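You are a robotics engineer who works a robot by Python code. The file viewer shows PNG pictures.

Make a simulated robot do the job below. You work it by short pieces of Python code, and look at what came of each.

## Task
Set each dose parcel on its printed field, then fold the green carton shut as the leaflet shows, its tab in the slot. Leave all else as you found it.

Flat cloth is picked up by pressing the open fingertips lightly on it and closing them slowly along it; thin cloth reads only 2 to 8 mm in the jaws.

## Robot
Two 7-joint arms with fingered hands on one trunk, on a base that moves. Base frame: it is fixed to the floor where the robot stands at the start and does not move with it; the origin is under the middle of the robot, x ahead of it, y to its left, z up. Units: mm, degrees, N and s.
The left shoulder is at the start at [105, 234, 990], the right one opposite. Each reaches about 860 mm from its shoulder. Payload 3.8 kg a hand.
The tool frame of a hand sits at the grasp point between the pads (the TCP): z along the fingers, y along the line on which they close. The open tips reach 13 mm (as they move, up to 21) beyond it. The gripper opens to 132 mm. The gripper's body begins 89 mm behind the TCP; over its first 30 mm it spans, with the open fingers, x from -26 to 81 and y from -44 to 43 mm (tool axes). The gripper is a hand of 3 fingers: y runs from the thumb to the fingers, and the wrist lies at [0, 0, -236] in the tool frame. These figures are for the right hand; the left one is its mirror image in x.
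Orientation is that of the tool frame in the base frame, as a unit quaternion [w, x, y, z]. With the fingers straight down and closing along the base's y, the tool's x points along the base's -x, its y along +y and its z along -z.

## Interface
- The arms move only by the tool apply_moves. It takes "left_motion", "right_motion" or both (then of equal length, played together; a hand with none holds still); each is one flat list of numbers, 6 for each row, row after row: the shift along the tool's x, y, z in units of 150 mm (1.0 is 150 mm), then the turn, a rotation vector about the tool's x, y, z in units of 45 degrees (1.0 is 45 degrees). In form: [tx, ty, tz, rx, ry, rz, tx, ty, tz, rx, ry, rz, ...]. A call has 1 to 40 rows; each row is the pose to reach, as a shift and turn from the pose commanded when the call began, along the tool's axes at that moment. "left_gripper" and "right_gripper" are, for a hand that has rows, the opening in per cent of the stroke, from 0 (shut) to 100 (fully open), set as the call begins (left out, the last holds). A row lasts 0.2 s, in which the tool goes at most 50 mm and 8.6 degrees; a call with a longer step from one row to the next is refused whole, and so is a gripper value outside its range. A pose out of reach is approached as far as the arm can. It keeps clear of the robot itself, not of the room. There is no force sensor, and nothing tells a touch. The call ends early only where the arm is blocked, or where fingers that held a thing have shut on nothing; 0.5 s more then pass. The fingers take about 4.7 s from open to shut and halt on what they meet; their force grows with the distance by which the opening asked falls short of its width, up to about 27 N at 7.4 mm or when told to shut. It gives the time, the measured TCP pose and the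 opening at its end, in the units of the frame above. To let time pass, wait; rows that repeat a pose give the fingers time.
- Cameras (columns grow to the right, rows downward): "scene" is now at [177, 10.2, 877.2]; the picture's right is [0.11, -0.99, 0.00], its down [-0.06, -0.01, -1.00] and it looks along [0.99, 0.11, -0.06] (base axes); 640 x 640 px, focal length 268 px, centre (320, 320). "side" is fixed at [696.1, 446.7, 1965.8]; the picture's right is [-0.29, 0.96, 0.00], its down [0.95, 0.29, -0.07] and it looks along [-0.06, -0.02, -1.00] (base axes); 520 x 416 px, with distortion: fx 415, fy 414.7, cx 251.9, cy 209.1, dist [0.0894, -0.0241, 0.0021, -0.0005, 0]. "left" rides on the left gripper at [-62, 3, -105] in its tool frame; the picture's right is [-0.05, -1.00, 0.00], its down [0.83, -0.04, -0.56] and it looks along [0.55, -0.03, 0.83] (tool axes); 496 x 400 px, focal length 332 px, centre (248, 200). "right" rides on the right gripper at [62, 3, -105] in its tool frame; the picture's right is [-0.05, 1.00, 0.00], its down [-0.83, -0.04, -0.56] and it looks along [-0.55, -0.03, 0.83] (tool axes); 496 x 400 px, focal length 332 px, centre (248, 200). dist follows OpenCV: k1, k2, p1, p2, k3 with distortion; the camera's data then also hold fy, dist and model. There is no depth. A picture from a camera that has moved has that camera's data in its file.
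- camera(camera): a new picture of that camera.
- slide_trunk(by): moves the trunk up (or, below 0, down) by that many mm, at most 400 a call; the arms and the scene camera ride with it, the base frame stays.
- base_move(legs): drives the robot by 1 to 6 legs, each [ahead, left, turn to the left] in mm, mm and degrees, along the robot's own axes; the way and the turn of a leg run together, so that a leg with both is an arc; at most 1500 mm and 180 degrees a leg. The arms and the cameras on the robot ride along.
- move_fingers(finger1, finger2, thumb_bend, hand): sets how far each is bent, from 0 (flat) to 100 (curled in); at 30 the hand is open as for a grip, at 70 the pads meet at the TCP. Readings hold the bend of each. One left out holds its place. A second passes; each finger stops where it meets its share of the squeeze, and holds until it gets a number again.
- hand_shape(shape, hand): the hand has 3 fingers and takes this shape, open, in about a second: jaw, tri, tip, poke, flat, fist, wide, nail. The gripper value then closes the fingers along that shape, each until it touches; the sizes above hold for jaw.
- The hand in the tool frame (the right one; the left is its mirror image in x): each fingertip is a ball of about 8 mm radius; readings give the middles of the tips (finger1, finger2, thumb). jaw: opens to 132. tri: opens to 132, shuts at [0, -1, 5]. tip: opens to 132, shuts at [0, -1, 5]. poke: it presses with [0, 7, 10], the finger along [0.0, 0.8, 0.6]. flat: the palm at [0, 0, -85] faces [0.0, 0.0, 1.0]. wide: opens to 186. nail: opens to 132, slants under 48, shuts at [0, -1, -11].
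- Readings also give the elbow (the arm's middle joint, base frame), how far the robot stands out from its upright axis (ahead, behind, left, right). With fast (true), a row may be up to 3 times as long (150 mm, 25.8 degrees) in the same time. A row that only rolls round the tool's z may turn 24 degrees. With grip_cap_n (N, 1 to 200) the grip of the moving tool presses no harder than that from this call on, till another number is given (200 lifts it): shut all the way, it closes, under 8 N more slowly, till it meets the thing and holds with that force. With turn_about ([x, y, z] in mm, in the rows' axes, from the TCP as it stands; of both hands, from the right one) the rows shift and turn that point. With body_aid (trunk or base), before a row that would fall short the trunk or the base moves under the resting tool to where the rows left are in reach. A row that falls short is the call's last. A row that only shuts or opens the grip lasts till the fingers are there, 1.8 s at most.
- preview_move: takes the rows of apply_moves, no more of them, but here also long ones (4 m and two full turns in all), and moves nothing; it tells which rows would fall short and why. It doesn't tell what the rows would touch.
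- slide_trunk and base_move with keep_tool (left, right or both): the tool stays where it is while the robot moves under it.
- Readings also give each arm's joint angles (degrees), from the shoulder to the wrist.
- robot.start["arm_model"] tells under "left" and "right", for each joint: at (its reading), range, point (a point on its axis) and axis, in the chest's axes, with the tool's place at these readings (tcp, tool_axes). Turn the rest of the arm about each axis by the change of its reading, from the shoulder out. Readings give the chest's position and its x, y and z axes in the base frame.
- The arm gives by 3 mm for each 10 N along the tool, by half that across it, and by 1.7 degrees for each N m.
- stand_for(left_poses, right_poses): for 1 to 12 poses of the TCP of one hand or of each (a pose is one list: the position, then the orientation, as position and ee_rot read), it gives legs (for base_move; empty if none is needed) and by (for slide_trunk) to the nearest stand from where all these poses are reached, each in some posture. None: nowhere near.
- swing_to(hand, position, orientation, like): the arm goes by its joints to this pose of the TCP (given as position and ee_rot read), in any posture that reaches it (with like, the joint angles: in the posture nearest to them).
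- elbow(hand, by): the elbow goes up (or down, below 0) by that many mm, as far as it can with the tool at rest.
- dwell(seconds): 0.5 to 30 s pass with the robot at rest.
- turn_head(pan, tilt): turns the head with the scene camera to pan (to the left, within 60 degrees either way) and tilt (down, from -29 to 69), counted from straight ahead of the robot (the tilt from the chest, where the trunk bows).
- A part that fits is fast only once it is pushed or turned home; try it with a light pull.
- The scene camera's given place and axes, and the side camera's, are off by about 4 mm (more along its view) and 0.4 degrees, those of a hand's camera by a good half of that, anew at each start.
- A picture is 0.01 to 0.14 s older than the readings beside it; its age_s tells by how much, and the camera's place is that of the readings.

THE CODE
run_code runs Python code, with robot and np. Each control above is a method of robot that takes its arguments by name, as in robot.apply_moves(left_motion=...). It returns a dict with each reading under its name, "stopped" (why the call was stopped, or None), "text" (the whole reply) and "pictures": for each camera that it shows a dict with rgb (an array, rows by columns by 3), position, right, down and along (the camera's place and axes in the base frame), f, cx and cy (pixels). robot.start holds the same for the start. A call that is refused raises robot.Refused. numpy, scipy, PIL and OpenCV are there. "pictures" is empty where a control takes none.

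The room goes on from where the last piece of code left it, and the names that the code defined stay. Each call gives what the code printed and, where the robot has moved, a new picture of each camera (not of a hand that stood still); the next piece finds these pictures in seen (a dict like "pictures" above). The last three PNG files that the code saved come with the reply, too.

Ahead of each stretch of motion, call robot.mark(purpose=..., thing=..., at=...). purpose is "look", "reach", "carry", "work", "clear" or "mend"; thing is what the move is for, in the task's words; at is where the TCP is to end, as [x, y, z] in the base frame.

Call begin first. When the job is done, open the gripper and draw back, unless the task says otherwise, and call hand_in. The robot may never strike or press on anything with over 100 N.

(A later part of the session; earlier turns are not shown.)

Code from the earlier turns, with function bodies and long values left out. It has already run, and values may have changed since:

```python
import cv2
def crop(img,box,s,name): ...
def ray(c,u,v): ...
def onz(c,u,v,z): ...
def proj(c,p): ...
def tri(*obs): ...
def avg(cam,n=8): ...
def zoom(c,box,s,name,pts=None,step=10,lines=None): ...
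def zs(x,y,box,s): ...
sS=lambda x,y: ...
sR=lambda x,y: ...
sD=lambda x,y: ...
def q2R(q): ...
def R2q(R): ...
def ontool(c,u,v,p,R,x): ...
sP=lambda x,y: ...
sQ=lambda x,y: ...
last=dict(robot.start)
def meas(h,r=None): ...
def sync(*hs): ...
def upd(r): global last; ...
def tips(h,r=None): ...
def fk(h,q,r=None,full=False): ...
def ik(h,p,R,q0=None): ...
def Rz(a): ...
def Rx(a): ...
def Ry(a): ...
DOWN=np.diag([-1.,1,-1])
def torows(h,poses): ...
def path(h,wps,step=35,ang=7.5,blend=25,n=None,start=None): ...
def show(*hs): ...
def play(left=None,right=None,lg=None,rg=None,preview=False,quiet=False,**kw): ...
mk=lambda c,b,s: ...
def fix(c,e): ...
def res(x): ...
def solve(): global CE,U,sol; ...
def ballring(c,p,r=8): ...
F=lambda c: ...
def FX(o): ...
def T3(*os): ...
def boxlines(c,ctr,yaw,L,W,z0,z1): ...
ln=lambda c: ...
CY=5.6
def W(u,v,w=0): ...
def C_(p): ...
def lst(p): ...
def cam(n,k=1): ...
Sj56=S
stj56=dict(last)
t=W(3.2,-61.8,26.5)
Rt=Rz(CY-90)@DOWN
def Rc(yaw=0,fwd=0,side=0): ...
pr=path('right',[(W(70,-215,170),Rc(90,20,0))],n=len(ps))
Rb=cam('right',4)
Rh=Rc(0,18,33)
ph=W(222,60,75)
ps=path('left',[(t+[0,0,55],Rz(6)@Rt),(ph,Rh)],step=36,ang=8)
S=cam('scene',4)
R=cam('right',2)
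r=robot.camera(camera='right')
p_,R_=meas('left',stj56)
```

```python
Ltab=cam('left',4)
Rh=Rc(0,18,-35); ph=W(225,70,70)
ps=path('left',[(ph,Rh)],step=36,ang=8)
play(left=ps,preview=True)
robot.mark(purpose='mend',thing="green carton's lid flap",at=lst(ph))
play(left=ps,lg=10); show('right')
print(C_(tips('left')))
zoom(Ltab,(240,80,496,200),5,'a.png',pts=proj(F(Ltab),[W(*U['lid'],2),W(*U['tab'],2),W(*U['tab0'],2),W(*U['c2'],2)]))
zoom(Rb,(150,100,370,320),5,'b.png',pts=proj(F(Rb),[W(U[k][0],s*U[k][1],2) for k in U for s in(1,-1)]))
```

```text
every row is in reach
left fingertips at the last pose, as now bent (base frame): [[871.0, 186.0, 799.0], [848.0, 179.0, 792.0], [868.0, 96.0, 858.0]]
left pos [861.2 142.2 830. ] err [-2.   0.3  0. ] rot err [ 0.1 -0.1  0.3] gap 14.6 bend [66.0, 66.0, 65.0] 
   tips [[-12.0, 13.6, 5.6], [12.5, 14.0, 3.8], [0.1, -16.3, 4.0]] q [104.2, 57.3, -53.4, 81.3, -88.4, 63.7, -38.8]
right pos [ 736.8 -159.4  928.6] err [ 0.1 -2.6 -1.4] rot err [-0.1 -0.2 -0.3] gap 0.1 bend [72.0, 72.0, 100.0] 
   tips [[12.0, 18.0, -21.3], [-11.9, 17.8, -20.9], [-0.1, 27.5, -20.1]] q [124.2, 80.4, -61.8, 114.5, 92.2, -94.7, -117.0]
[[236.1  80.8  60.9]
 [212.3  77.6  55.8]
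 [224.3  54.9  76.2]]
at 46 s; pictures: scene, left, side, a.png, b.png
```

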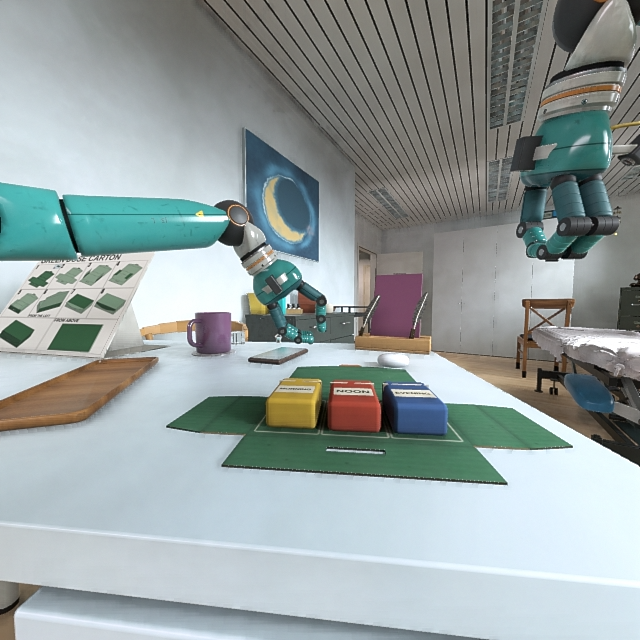

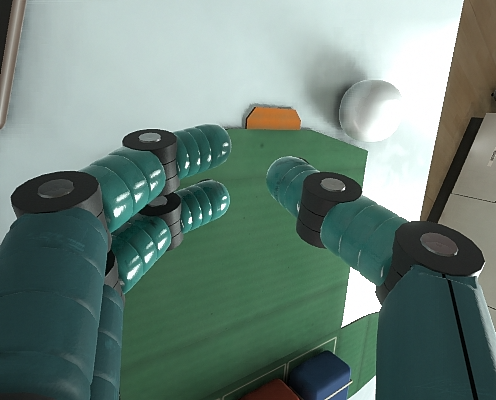

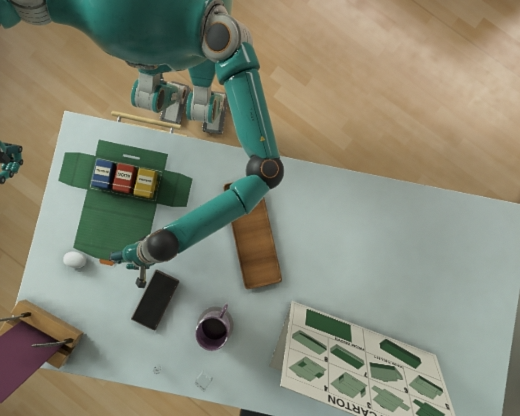

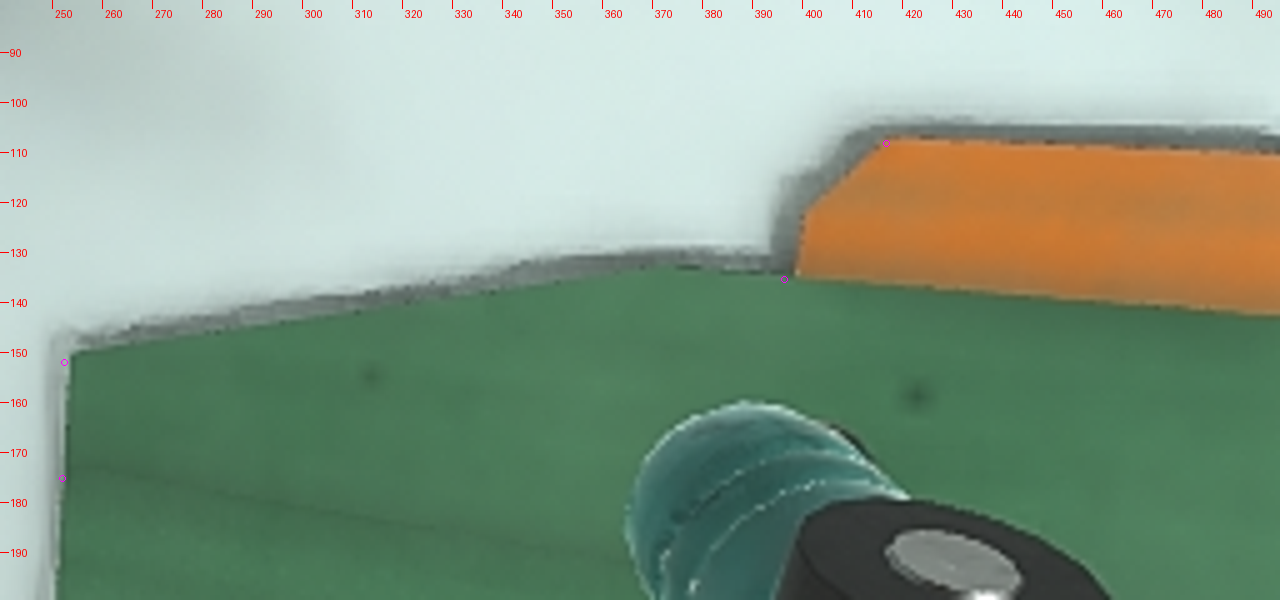

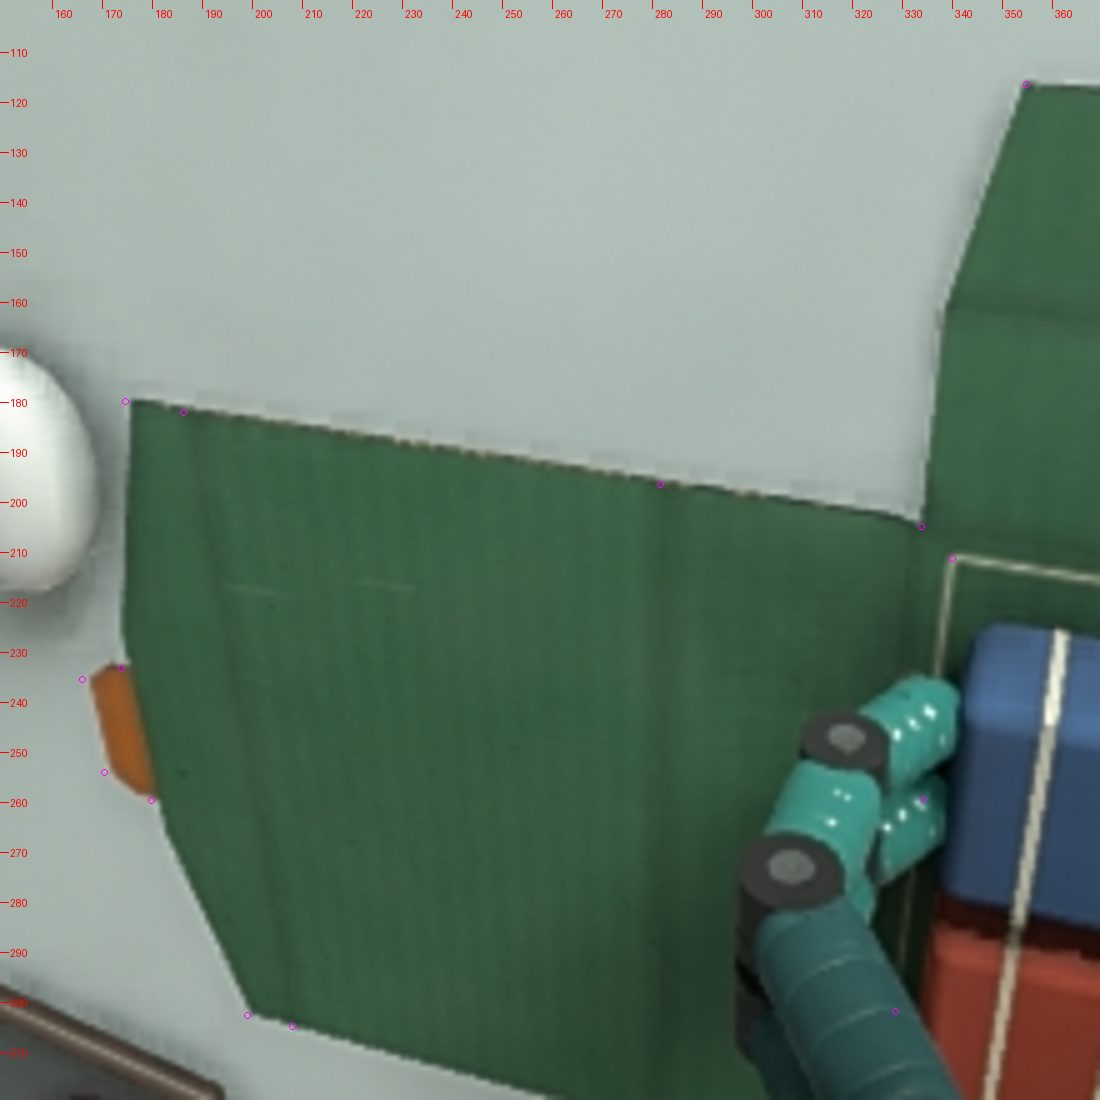

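```python
for f,s in[(4,25),(6,20),(8,15),(10,10),(10,15),(12,8),(0,35)]:
    print(f,s,ik('right',W(240,0,5),Rc(90,f,s)))
Rr=Rc(90,11,10); pr_=W(238,0,40)
robot.mark(purpose='reach',thing="green carton's tab",at=lst(pr_))
r=upd(robot.hand_shape(shape='nail',hand='right')); show('right')
pr=path('right',[(pr_,Rr)],step=22)
ph=W(229,66,36)
pl=path('left',[(ph,Rh)],n=len(pr))
play(left=pl,right=pr,preview=True)
```

```text
4 25 (array([ 115.7,   30.4,  -61.8,   40.2,   96.2,  -76.9, -147.5]), 0.011829112302115845)
6 20 (array([ 117.2,   30.1,  -64.7,   42.7,   92.7,  -76.9, -143.4]), 0.010525285274856213)
8 15 (array([ 118.7,   29.4,  -67.5,   44.4,   89.3,  -77.5, -139.8]), 0.009745062015717886)
10 10 (array([ 120.2,   28.3,  -70.2,   45.5,   86. ,  -78.4, -136.8]), 0.009312998295139636)
10 15 (array([ 118.1,   31.3,  -68. ,   49. ,   87.9,  -75.7, -136.8]), 0.007883914697606655)
12 8 (array([ 120.5,   28.8,  -71.5,   48.4,   83.8,  -77.9, -133.9]), 0.008148155300267518)
0 35 (array([ 113.6,   28.9,  -55.5,   31.6,  102.7,  -78.5, -157.9]), 0.01860097735624132)
right pos [ 736.9 -159.4  928.5] err [ 0.2 -2.6 -1.5] rot err [-0.  -0.3 -0.3] gap 131.8 bend [29.0, 29.0, 26.0] 
   tips [[11.8, 74.7, 5.3], [-11.4, 75.9, 5.2], [0.0, -73.5, 6.1]] q [124.2, 80.3, -61.8, 114.5, 92.2, -94.8, -117.0]
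every row is in reach
left fingertips at the last pose, as now bent (base frame): [[878.0, 151.0, 786.0], [856.0, 145.0, 780.0], [869.0, 123.0, 802.0]]
right fingertips at the last pose, as now bent (base frame): [[811.0, 56.0, 779.0], [808.0, 79.0, 783.0], [955.0, 77.0, 808.0]]
at 47 s; pictures: scene, right, side
```

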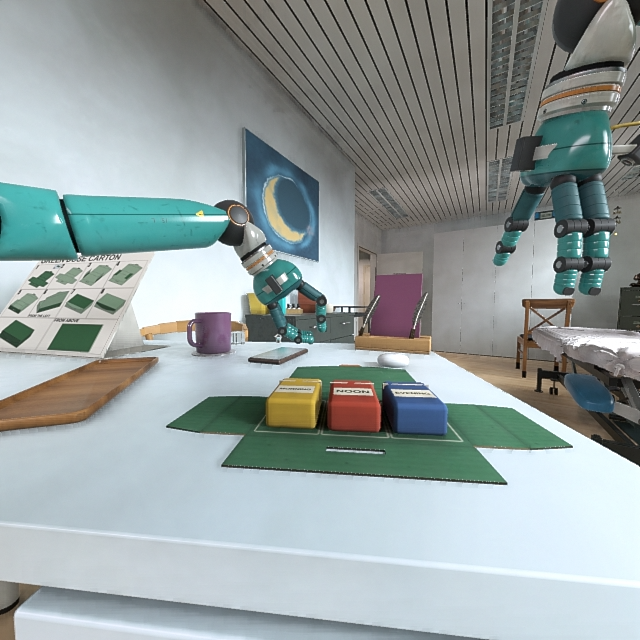

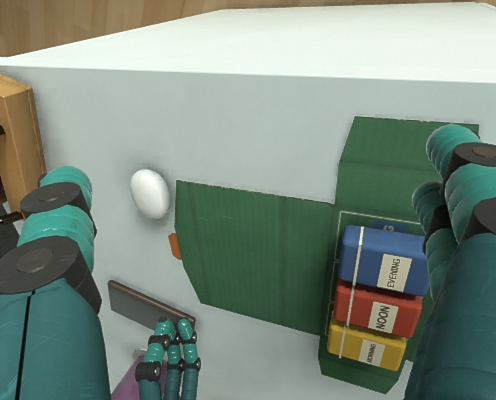

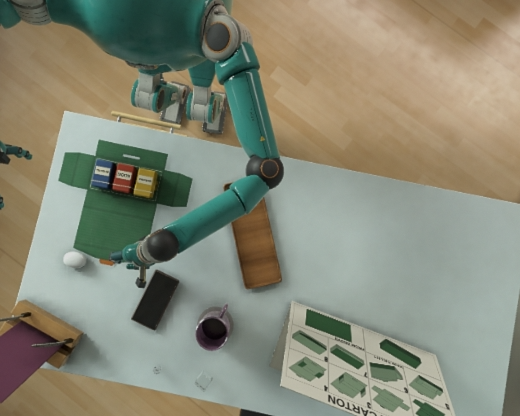

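```python
Rr=Rc(90,6,18); pr_=W(238,0,28)
pr=path('right',[(pr_+[-10,-25,35],Rr),(pr_,Rr)],step=22)
pl=path('left',[(ph,Rh)],n=len(pr))
robot.mark(purpose='reach',thing="green carton's tab",at=lst(pr_))
play(left=pl,right=pr,rg=18)
print(C_(tips('left')));print(C_(tips('right')))
S=cam('scene',4);R=cam('right',3);L=cam('left',3)
rings=lambda c:[ballring(F(c),p) for p in list(tips('right'))+list(tips('left'))]
zoom(L,(200,60,420,260),5,'a.png',lines=rings(L),pts=proj(F(L),[W(U[k][0],s*U[k][1],2) for k in('tab','tab0') for s in(1,-1)]))
zoom(S,(280,290,420,390),8,'b.png')
```

```text
left pos [866.7 137.6 795.4] err [-0.9 -0.7 -0.6] rot err [ 0.1 -0.1  0.3] gap 14.7 bend [66.0, 66.0, 65.0] 
   tips [[-12.3, 14.8, 5.0], [12.1, 15.5, 4.4], [0.1, -16.3, 4.0]] q [101.8, 55.4, -54.4, 79.7, -89.9, 60.9, -40.3]
right pos [881.4  71.7 786.4] err [-1.6 -1.8 -1.6] rot err [-0.2  0.  -0.1] gap 24.3 bend [68.0, 68.0, 52.0] 
   tips [[12.9, 20.0, -11.1], [-11.7, 19.2, -10.3], [-0.2, -21.2, -12.5]] q [119.4, 30.6, -64.7, 44.0, 91.7, -80.0, -141.1]
[[241.3  77.   26.2]
 [217.9  73.5  20. ]
 [229.3  49.8  41.6]]
[[215.2 -16.6  31. ]
 [216.1   7.   37.8]
 [256.   -6.   40.4]]
at 50 s; pictures: scene, right, left, side, a.png, b.png
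```

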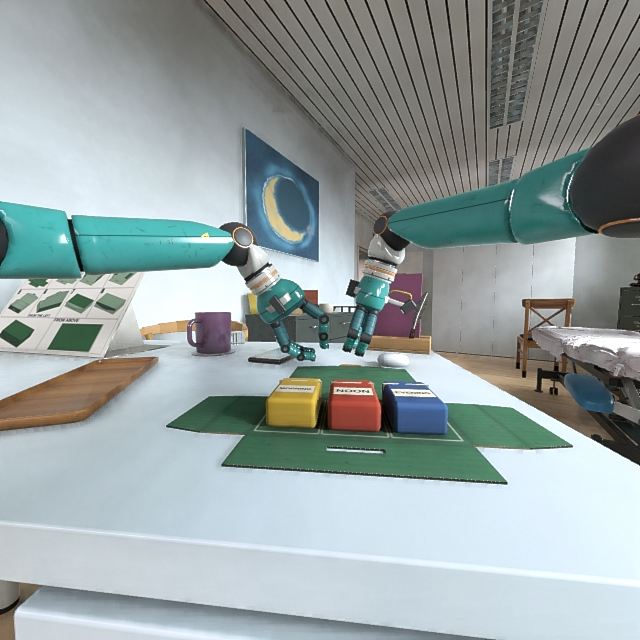

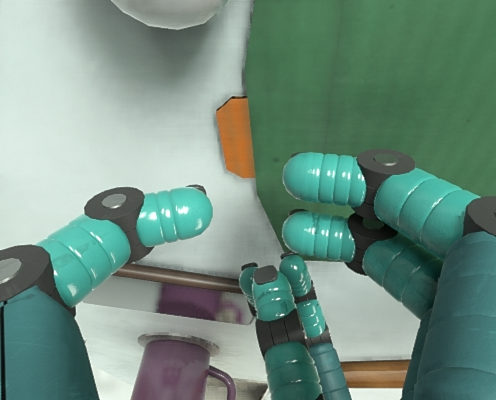

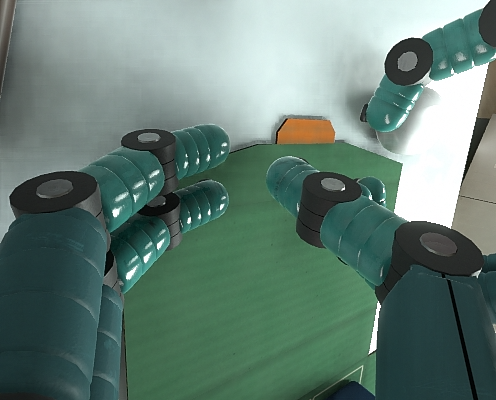

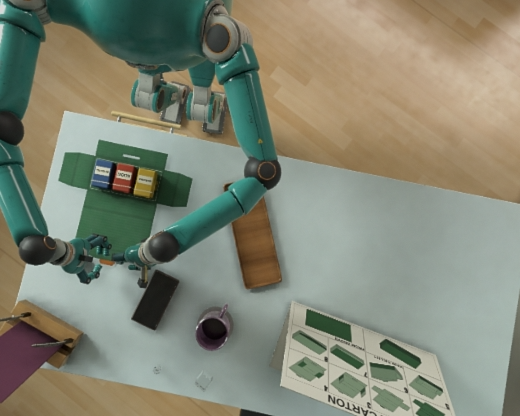

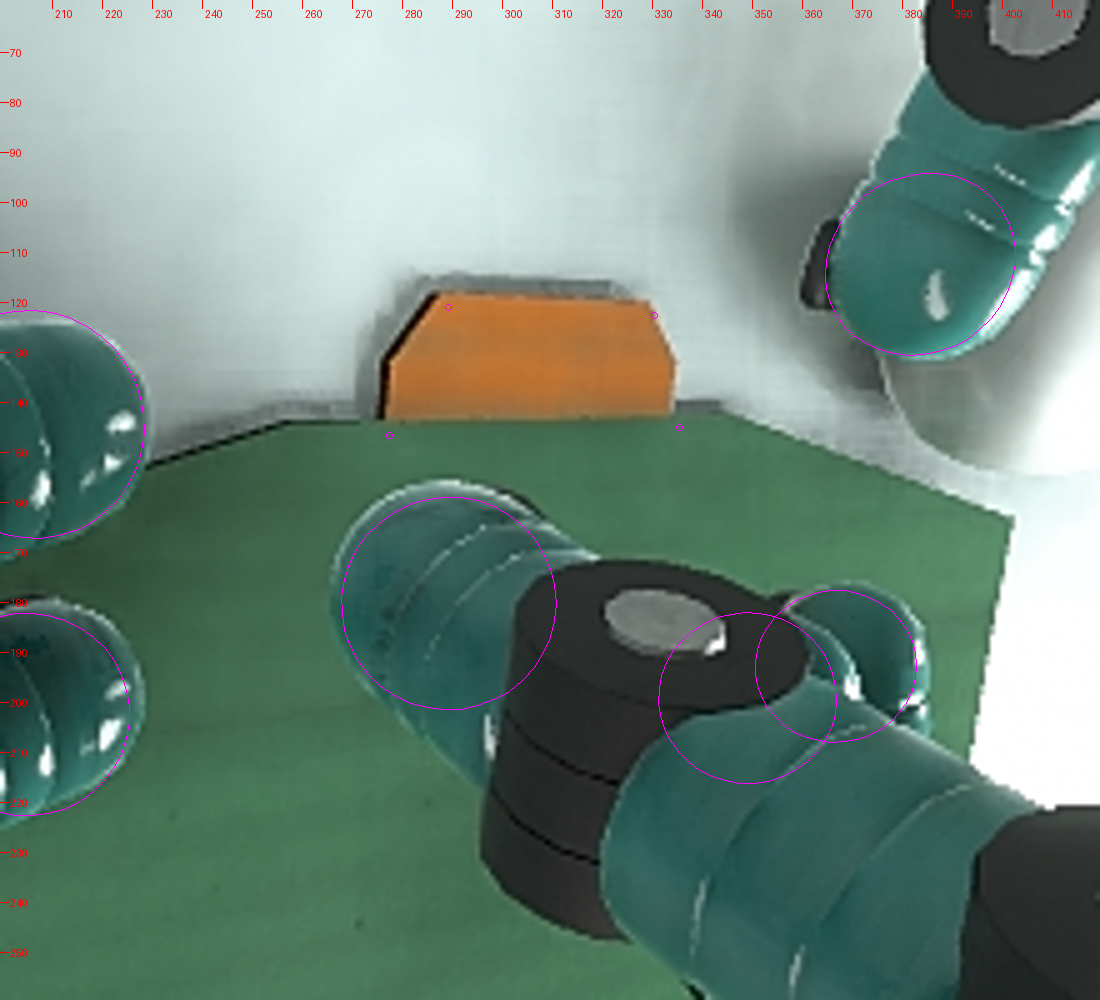

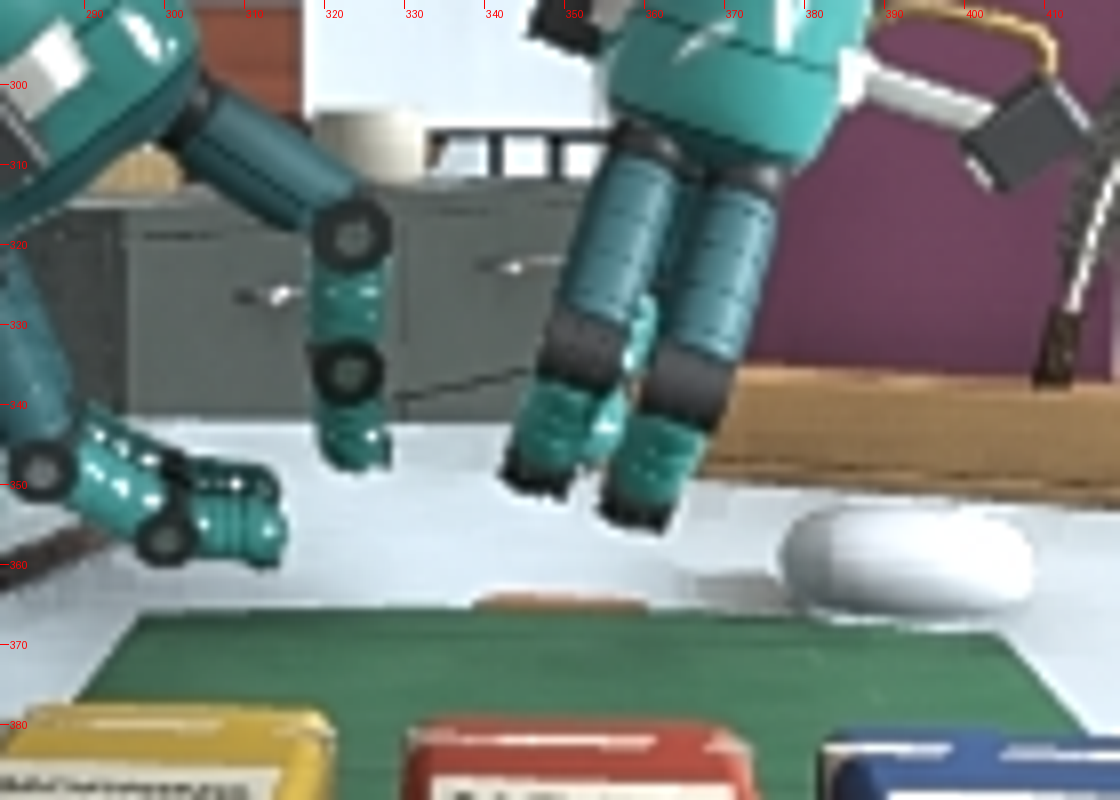

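```python
Lnail=L;Rnail=R;stnail=dict(last)
p_,R_=meas('right')
for n,(x,y),xx in [('nail end out',(802,295),-3),('nail end in',(826,309),-3),('nail root',(833,219),-3),('dip',(1040,5),-10),('ball',(922,268),0)]:
    print(n,ontool(F(L),*zs(x,y,(200,60),5),p_,R_,xx))
for n,(u,v),xx in [('Tpip',(0,272),11),('Tdip',(113,201),10),('Fdip',(385,158),21)]:
    print(n,ontool(F(R),u,v,p_,R_,xx))
robot.mark(purpose='reach',thing="green carton's tab",at=lst(pr_))
upd(robot.move_fingers(thumb_bend=81,hand='right')); show('right'); print(C_(tips('right')))
R=cam('right',3);L=cam('left',3)
zoom(L,(260,40,496,260),5,'a.png',lines=rings(L))
zoom(R,(130,80,400,290),4,'b.png',lines=rings(R),pts=proj(F(R),[W(U[k][0],s*U[k][1],2) for k in('tab','tab0') for s in(1,-1)]))
```

```text
nail end out [ -3.  -17.1  -3.6]
nail end in [ -3.  -16.2  -6.1]
nail root [ -3.  -24.1  -4.7]
dip [-10.  -42.4 -19.2]
ball [  0.  -21.  -12.8]
Tpip [ 11.  -54.4 -51.5]
Tdip [ 10.  -38.8 -22.8]
Fdip [ 21.   38.6 -24.2]
right pos [881.3  71.4 786.6] err [-1.7 -2.1 -1.4] rot err [-0.2  0.1 -0.4] gap 0.3 bend [68.0, 68.0, 81.0] 
   tips [[11.6, 21.4, -10.4], [-12.3, 21.5, -11.3], [0.2, 11.1, -12.8]] q [119.3, 30.7, -64.7, 44.3, 91.7, -79.9, -141.0]
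[[213.7 -15.3  30.8]
 [213.7   7.1  39. ]
 [223.8  -5.6  37.6]]
at 51 s; pictures: scene, right, side, a.png, b.png
```

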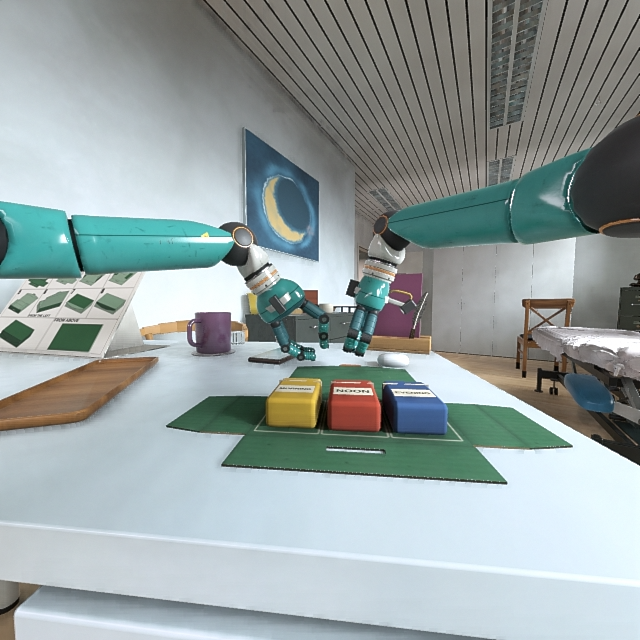

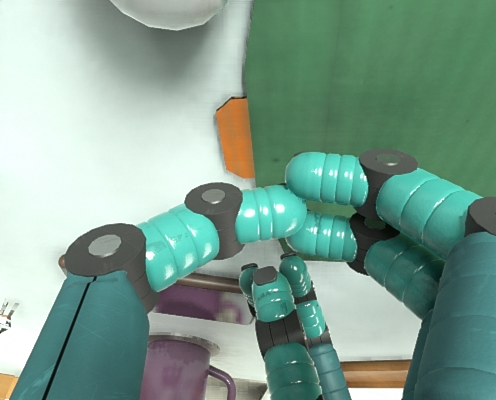

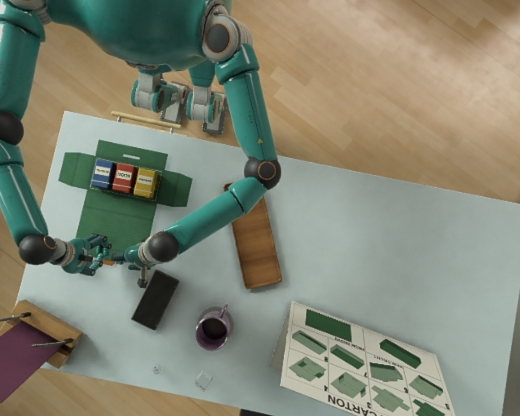

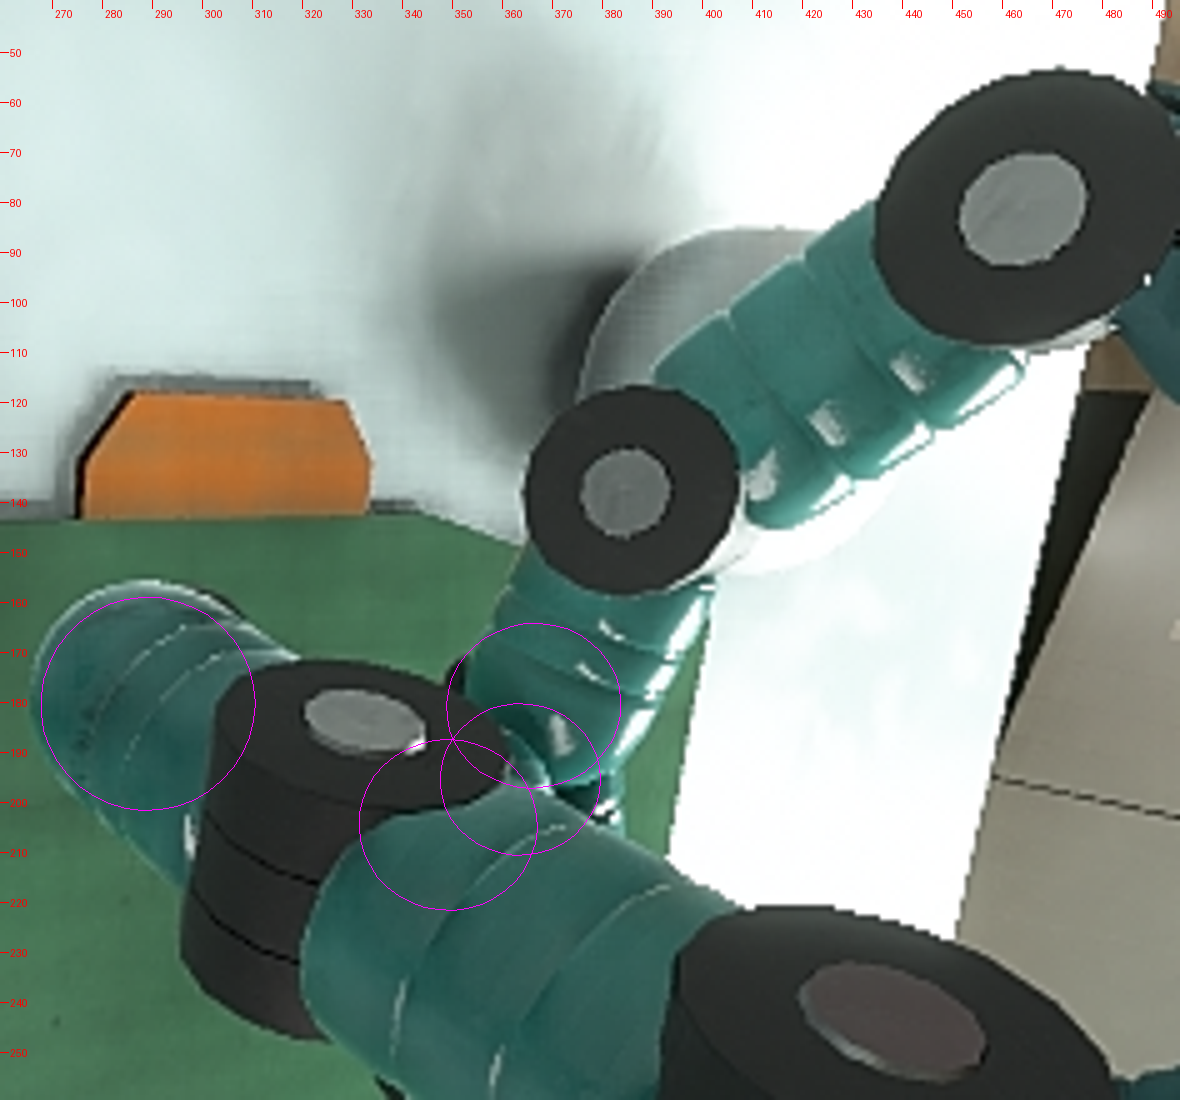

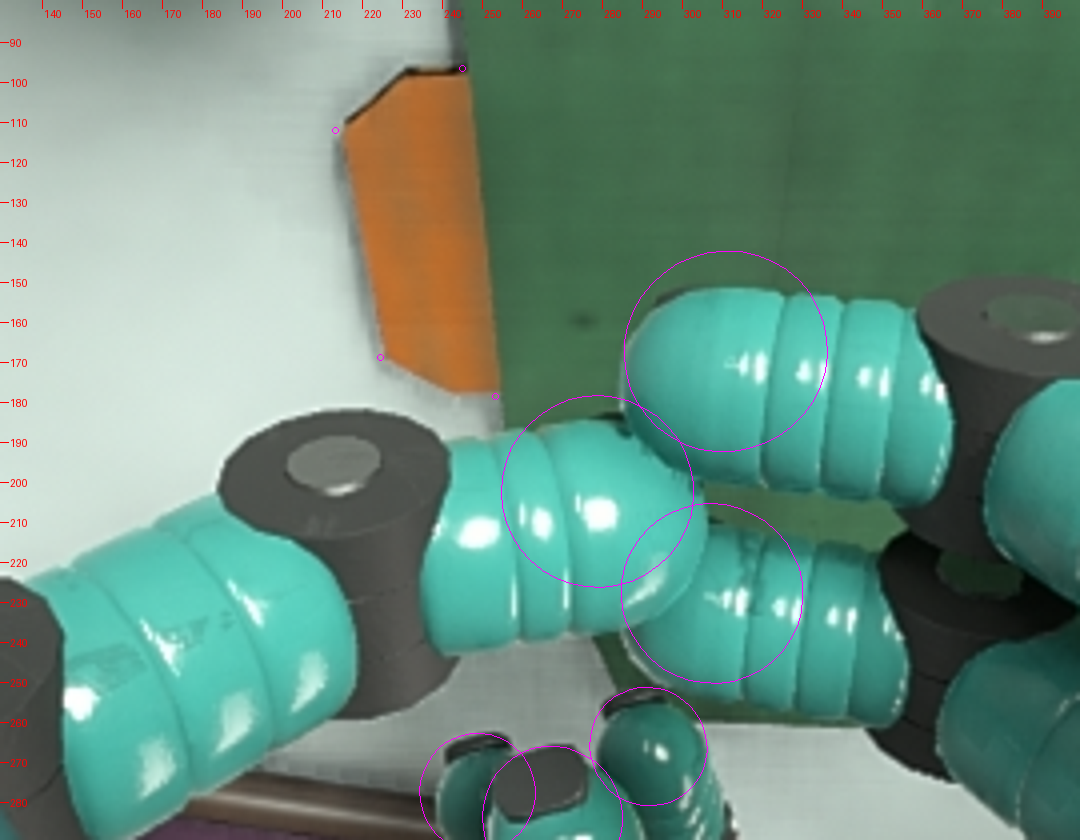

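```python
robot.mark(purpose='mend',thing="green carton's tab",at=lst(pr_))
upd(robot.move_fingers(thumb_bend=53,finger1=90,finger2=90,hand='right')); show('right'); print(C_(tips('right')))
R=cam('right',3);L=cam('left',3)
zoom(L,(260,0,496,260),4,'a.png',lines=rings(L))
```

```text
right pos [881.2  71.6 786.6] err [-1.8 -1.9 -1.4] rot err [-0.2  0.1 -0.4] gap 14.0 bend [88.0, 88.0, 44.0] 
   tips [[12.0, -15.2, -23.3], [-12.5, -15.3, -23.4], [0.1, -29.0, 0.2]] q [119.4, 30.7, -64.7, 44.3, 91.7, -79.9, -141.0]
[[248.6 -20.8  46.5]
 [248.9   2.5  54.1]
 [264.9  -2.9  29.2]]
at 53 s; pictures: scene, right, side, a.png
```

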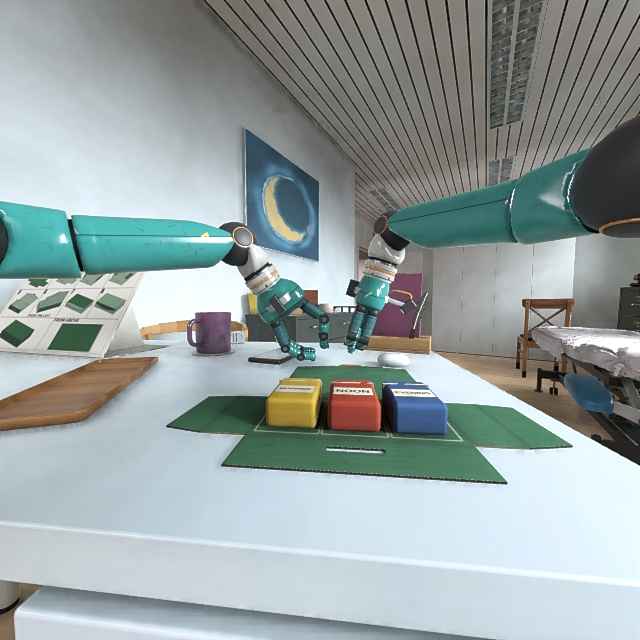

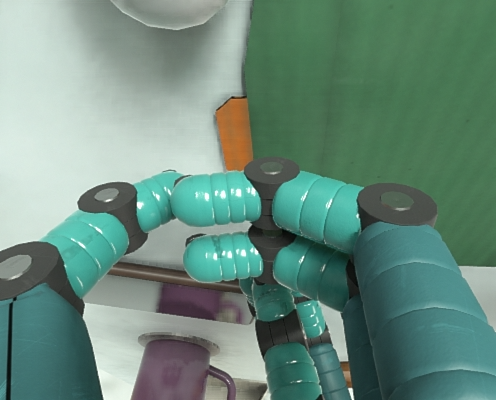

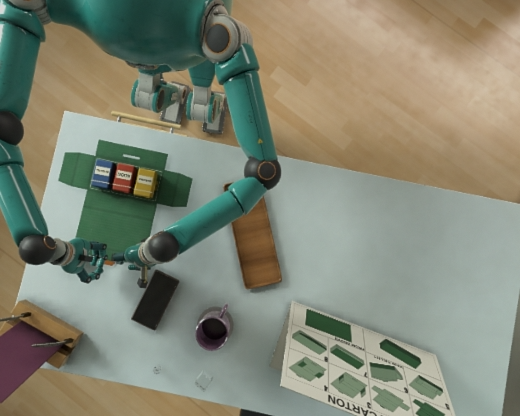

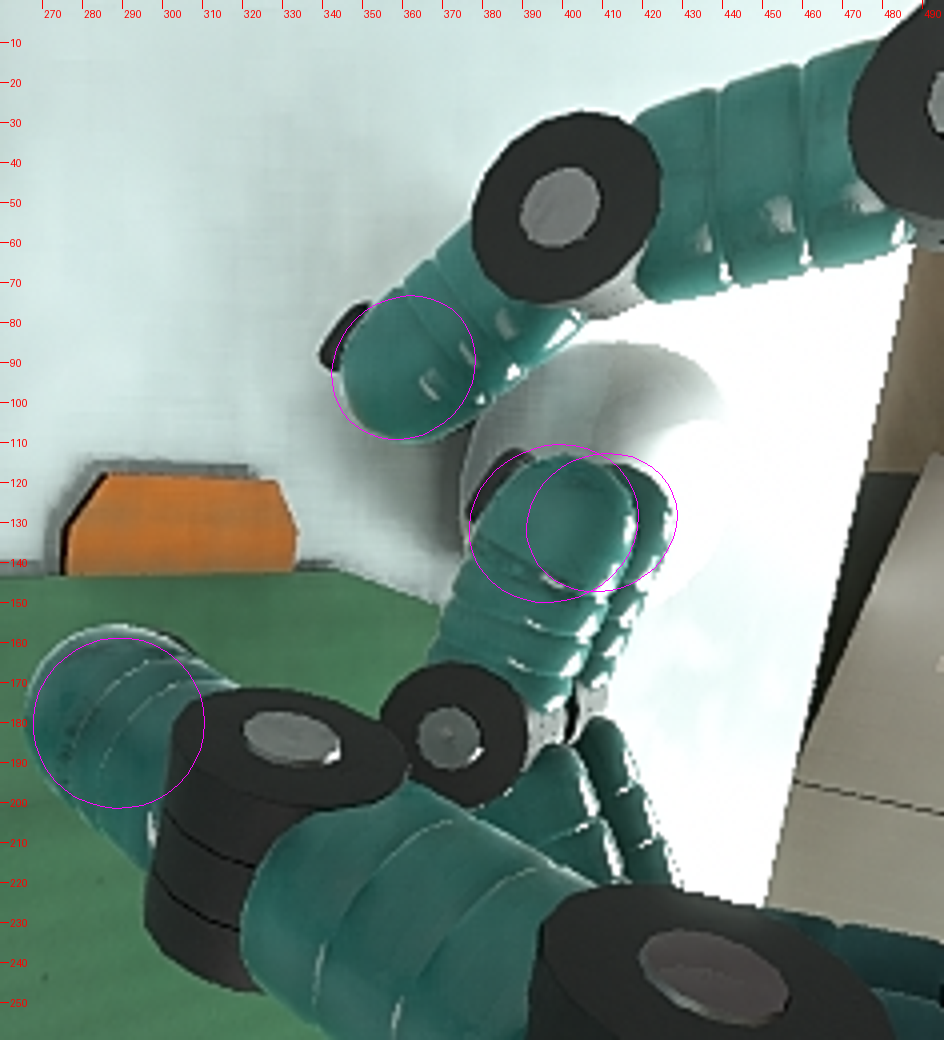

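```python
L53=L;st53=dict(last)
robot.mark(purpose='reach',thing="green carton's tab",at=lst(W(250,0,8)))
upd(robot.move_fingers(thumb_bend=69,hand='right')); show('right')
tt=np.array(last['right_fingertips'][2]); tt[0]=0
def at(pt,R,tool): return np.array(pt)-R@np.array(tool,float)
Rh=Rc(0,18,-26); fl=np.array([12.2,14.8,4.5])
ph=at(W(220,67,10),Rh,fl)
Rr=Rc(90,7,21); pr_=at(W(259,2,15),Rr,tt)
print(ik('right',pr_-[0,0,6],Rr))
pl=path('left',[(ph+[0,0,4],Rh),(ph,Rh)],step=6,blend=3); pr=path('right',[(pr_,Rr)],n=len(pl))
play(left=pl,right=pr,preview=True)
robot.mark(purpose='reach',thing="green carton's tab",at=lst(pr_))
play(left=pl,right=pr)
print(C_(tips('left')));print(C_(tips('right')))
S=cam('scene',4);R=cam('right',3);L=cam('left',3)
zoom(L,(260,60,420,200),7,'a.png',lines=rings(L))
zoom(R,(190,100,340,270),6,'b.png')
```

```text
right pos [881.3  71.5 786.6] err [-1.7 -2.  -1.4] rot err [-0.2  0.1 -0.4] gap 13.8 bend [89.0, 89.0, 69.0] 
   tips [[11.9, -16.3, -25.1], [-11.6, -17.1, -25.4], [-0.9, -7.2, -0.3]] q [119.4, 30.7, -64.7, 44.3, 91.7, -79.9, -141.0]
(array([ 118. ,   28. ,  -63.5,   37.5,   92.5,  -76.3, -146.4]), 0.0012295879788733661)
every row is in reach
left fingertips at the last pose, as now bent (base frame): [[880.0, 144.0, 776.0], [858.0, 138.0, 769.0], [871.0, 114.0, 787.0]]
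right fingertips at the last pose, as now bent (base frame): [[912.0, 56.0, 794.0], [909.0, 78.0, 803.0], [904.0, 76.0, 775.0]]
left pos [869.6 130.5 783.9] err [-0.   0.8  0.2] rot err [ 0.1 -0.2  0. ] gap 14.7 bend [66.0, 66.0, 65.0] 
   tips [[-12.3, 14.8, 5.0], [12.1, 15.5, 4.4], [0.1, -16.3, 4.0]] q [106.3, 51.8, -59.2, 78.0, -95.8, 65.6, -37.0]
right pos [895.4  74.8 774.8] err [-1.2 -2.5  0.9] rot err [0.1 0.2 0.1] gap 13.7 bend [89.0, 89.0, 69.0] 
   tips [[11.9, -16.3, -25.1], [-11.6, -17.1, -25.4], [-0.9, -7.2, -0.3]] q [117.9, 29.0, -63.0, 39.2, 92.3, -77.0, -145.7]
[[243.5  70.9  16.6]
 [220.2  68.5  10. ]
 [231.4  41.7  27.6]]
[[263.7 -20.7  35.6]
 [264.5   1.1  44.4]
 [257.6   0.5  16.2]]
at 55 s; pictures: scene, right, left, side, a.png, b.png
```

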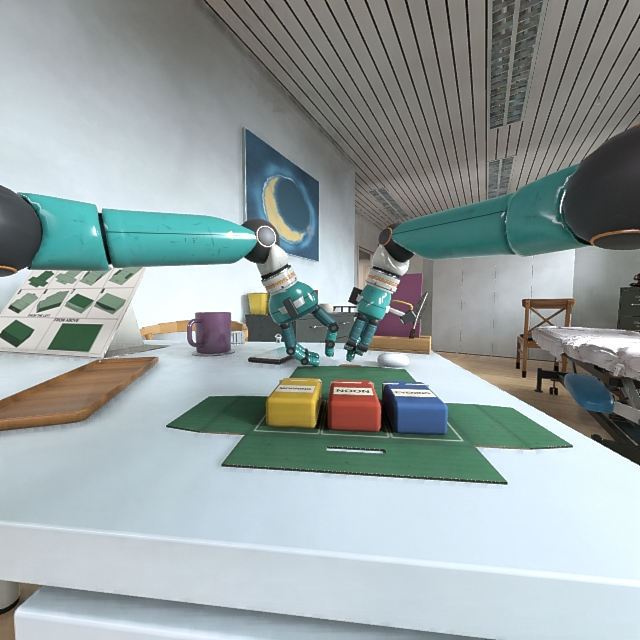

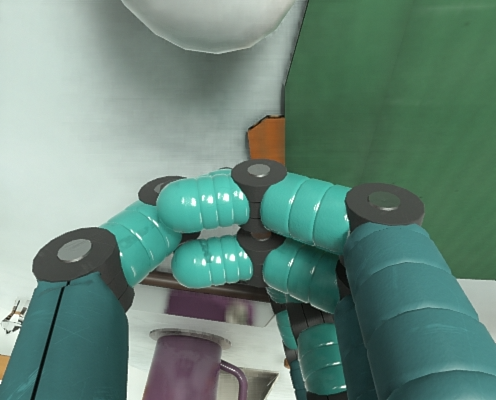

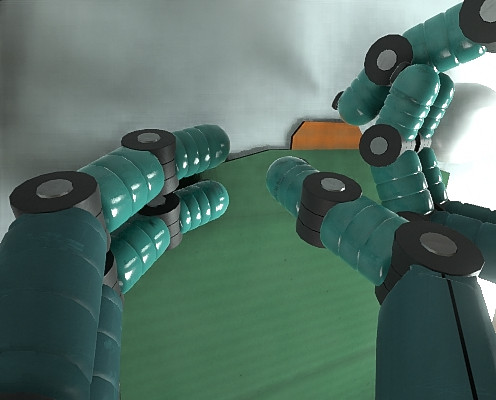

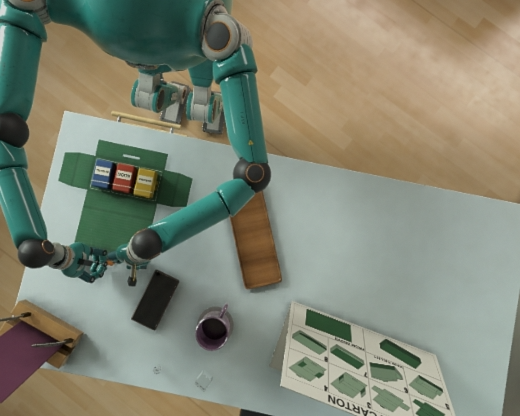

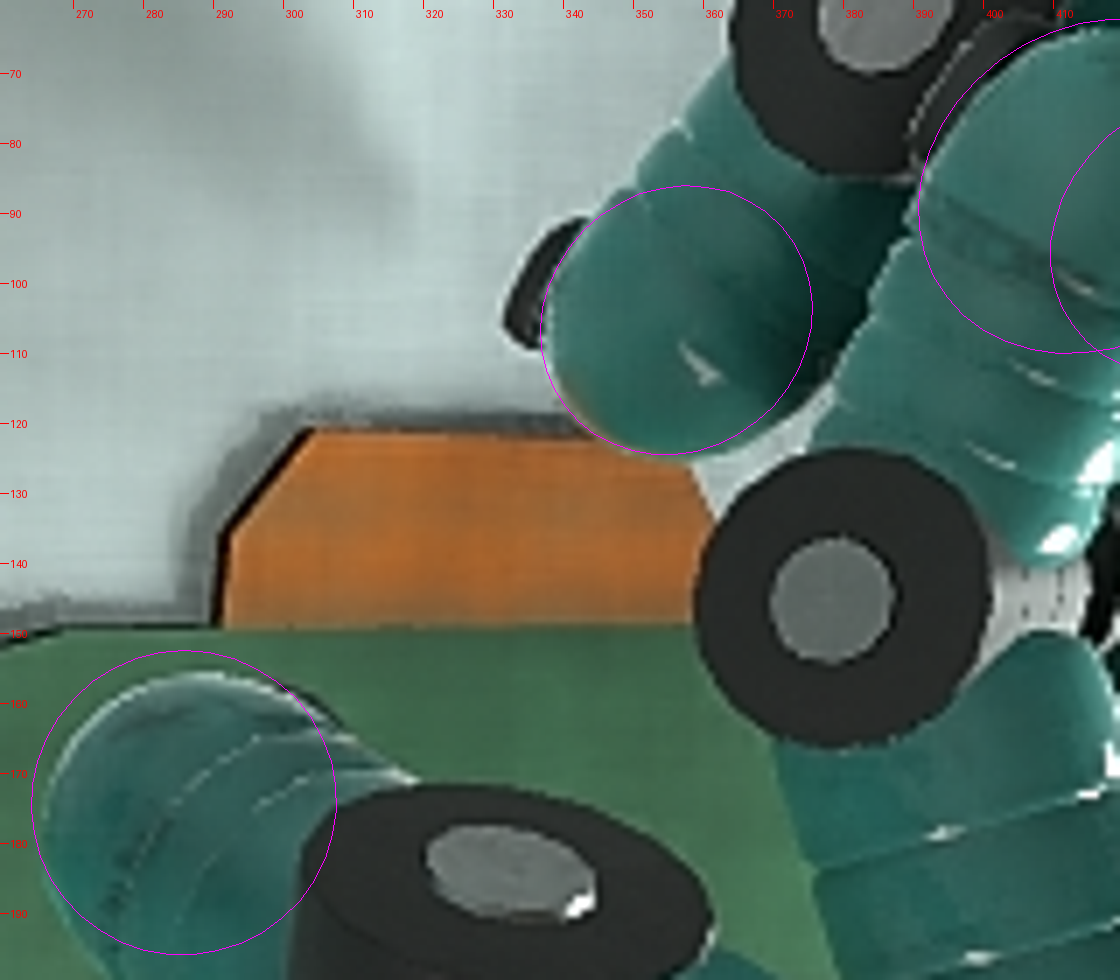

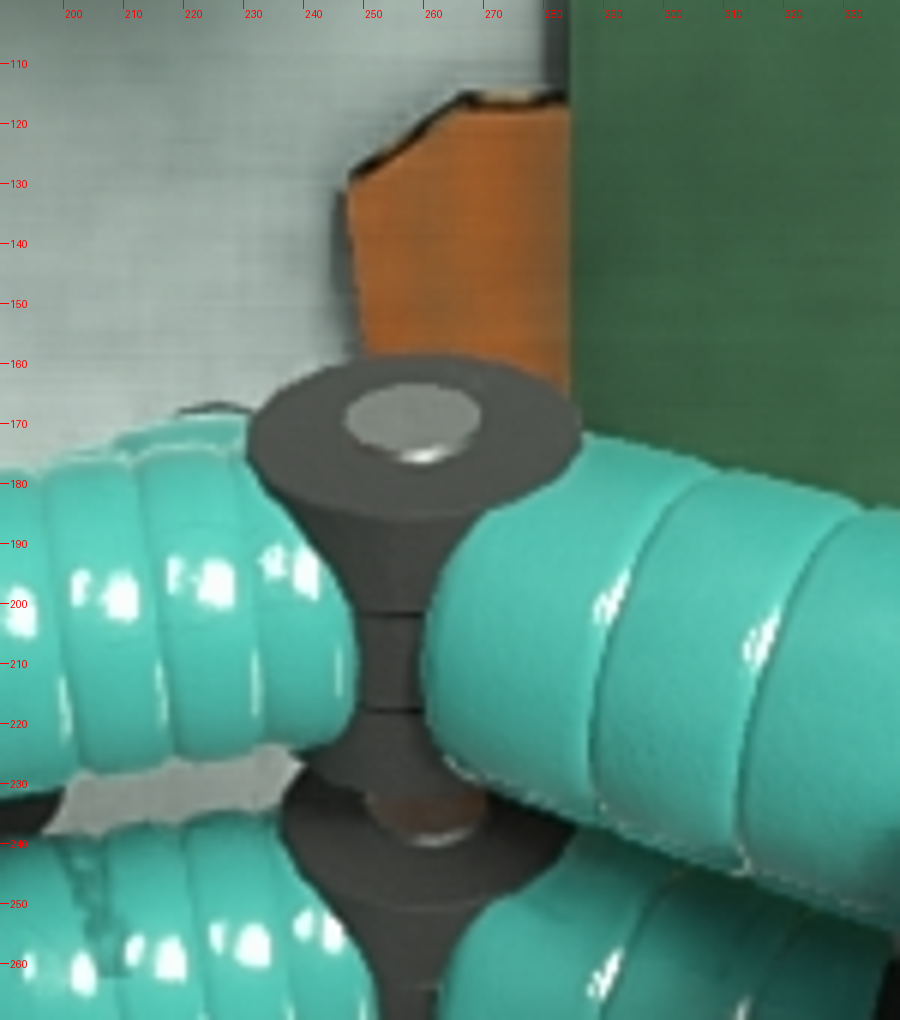

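```python
lt=mk(Ltab,(240,80),5); ln_=mk(Lnail,(200,60),5); lc=mk(L,(260,60),7); rc=mk(R,(190,100),6); rn=mk(Rnail,(130,80),4)
def TC(*o):
    p,e=T3(*o); return C_(p),e
print('tipL',TC(lt(889,136),ln_(440,293),lc(314,429)),TC(lt(889,136),rn(386,357)),TC(lc(314,429),rn(386,357)))
print('rootL',TC(lt(796,274),ln_(389,419),lc(222,628)),TC(lc(222,628),rn(500,392)))
print('tipR',TC(ln_(650,301),rc(347,182)),TC(ln_(650,301),rn(344,127)))
p_,R_=meas('right')
for n,(x,y),xx in [('nail end out',(503,324),-3),('nail end in',(538,350),-3),('nail root',(575,217),-3),('dip',(881,8),-10),('ball',(680,322),0)]:
    q=ontool(F(L),*zs(x,y,(260,60),7),p_,R_,xx); print(n,q,C_(p_+R_@q))
def shift(a,b,box):
    A=cv2.cvtColor(a['rgb'][box[1]:box[3],box[0]:box[2]],cv2.COLOR_RGB2GRAY); m=14
    B=cv2.cvtColor(b['rgb'][box[1]-m:box[3]+m,box[0]-m:box[2]+m],cv2.COLOR_RGB2GRAY)
    A=cv2.resize(A,None,fx=4,fy=4);B=cv2.resize(B,None,fx=4,fy=4)
    _,mx,_,lo=cv2.minMaxLoc(cv2.matchTemplate(B,A,cv2.TM_CCOEFF_NORMED)); return lo[0]/4-m,lo[1]/4-m,round(mx,2)
print('near finger shift',shift(Lnail,L,(145,192,225,225)))
```

```text
tipL (array([250.4,  15.8,   0.7]), [0.2, 0.6, 0.5]) (array([249.6,  15.9,   1.7]), [0.6, 0.6]) (array([249.6,  16.3,   1.5]), [0.4, 0.4])
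rootL (array([237.5,  21.6,   0.8]), [0.2, 0.7, 0.5]) (array([236.7,  22.1,   1.4]), [0.4, 0.4])
tipR (array([250.1, -15.5,   1.2]), [1.0, 1.0]) (array([250.1, -15.4,   1.1]), [1.0, 1.0])
nail end out [-3.  -5.4 10.1] [257.1   6.2   7.1]
nail end in [-3.  -4.3  7.3] [255.6   5.3   9.6]
nail root [ -3.  -12.4   6.8] [263.7   4.8  11. ]
dip [-10.  -25.  -11.8] [273.9   4.1  32.1]
ball [ 0.  -7.2 -0.3] [257.7  -0.3  15.8]
near finger shift (-0.5, -0.25, 0.9)
at 55 s; pictures: none, as the robot has not moved
```

```python
def D_(u=0,v=0,w=0): return Rz(CY)@np.array([u,v,w],float)
Lprev=L
ph=ph+[0,0,-2.8]
TT=lambda u,v,w:(at(W(u,v,w),Rr,tt),Rr)
pr=[TT(257.5,2,11.5),TT(256.5,2,8.8),TT(255,2,8.0),TT(253,2,8.0),TT(251,2,8.0)]
robot.mark(purpose='work',thing="green carton's tab",at=lst(pr[-1][0]))
play(left=[(ph,Rh)],right=pr)
def look_tab():
    global S,R,L
    print('L',C_(tips('left'))[1],'R',C_(tips('right'))[2])
    S=cam('scene',4);R=cam('right',3);L=cam('left',3)
    zoom(L,(260,70,420,200),7,'a.png')
    zoom(R,(180,90,330,200),7,'b.png')
    zoom(S,(295,325,385,385),12,'c.png')
    print('near finger shift',shift(Lnail,L,(145,192,225,225)))
look_tab()
```

```text
left pos [868.7 129.6 781.2] err [-0.9 -0.1  0.3] rot err [ 0.1 -0.1  0. ] gap 14.5 bend [66.0, 67.0, 65.0] 
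   tips [[-12.3, 14.8, 5.0], [12.0, 13.6, 4.6], [0.1, -16.3, 4.0]] q [106.0, 51.8, -59.2, 78.0, -95.8, 65.4, -37.0]
right pos [887.6  74.1 765.6] err [-1.  -2.4 -1.3] rot err [-0.  -0.1  0.1] gap 12.6 bend [89.0, 89.0, 69.0] 
   tips [[11.9, -16.3, -25.1], [-11.6, -17.1, -25.4], [-0.1, -5.6, -3.5]] q [116.2, 30.9, -63.1, 44.5, 91.5, -76.1, -142.7]
L [219.3  65.9   8. ] R [247.8  -1.3   9.5]
near finger shift (2.75, 0.0, 0.89)
at 57 s; pictures: scene, right, side, a.png, b.png, c.png
```

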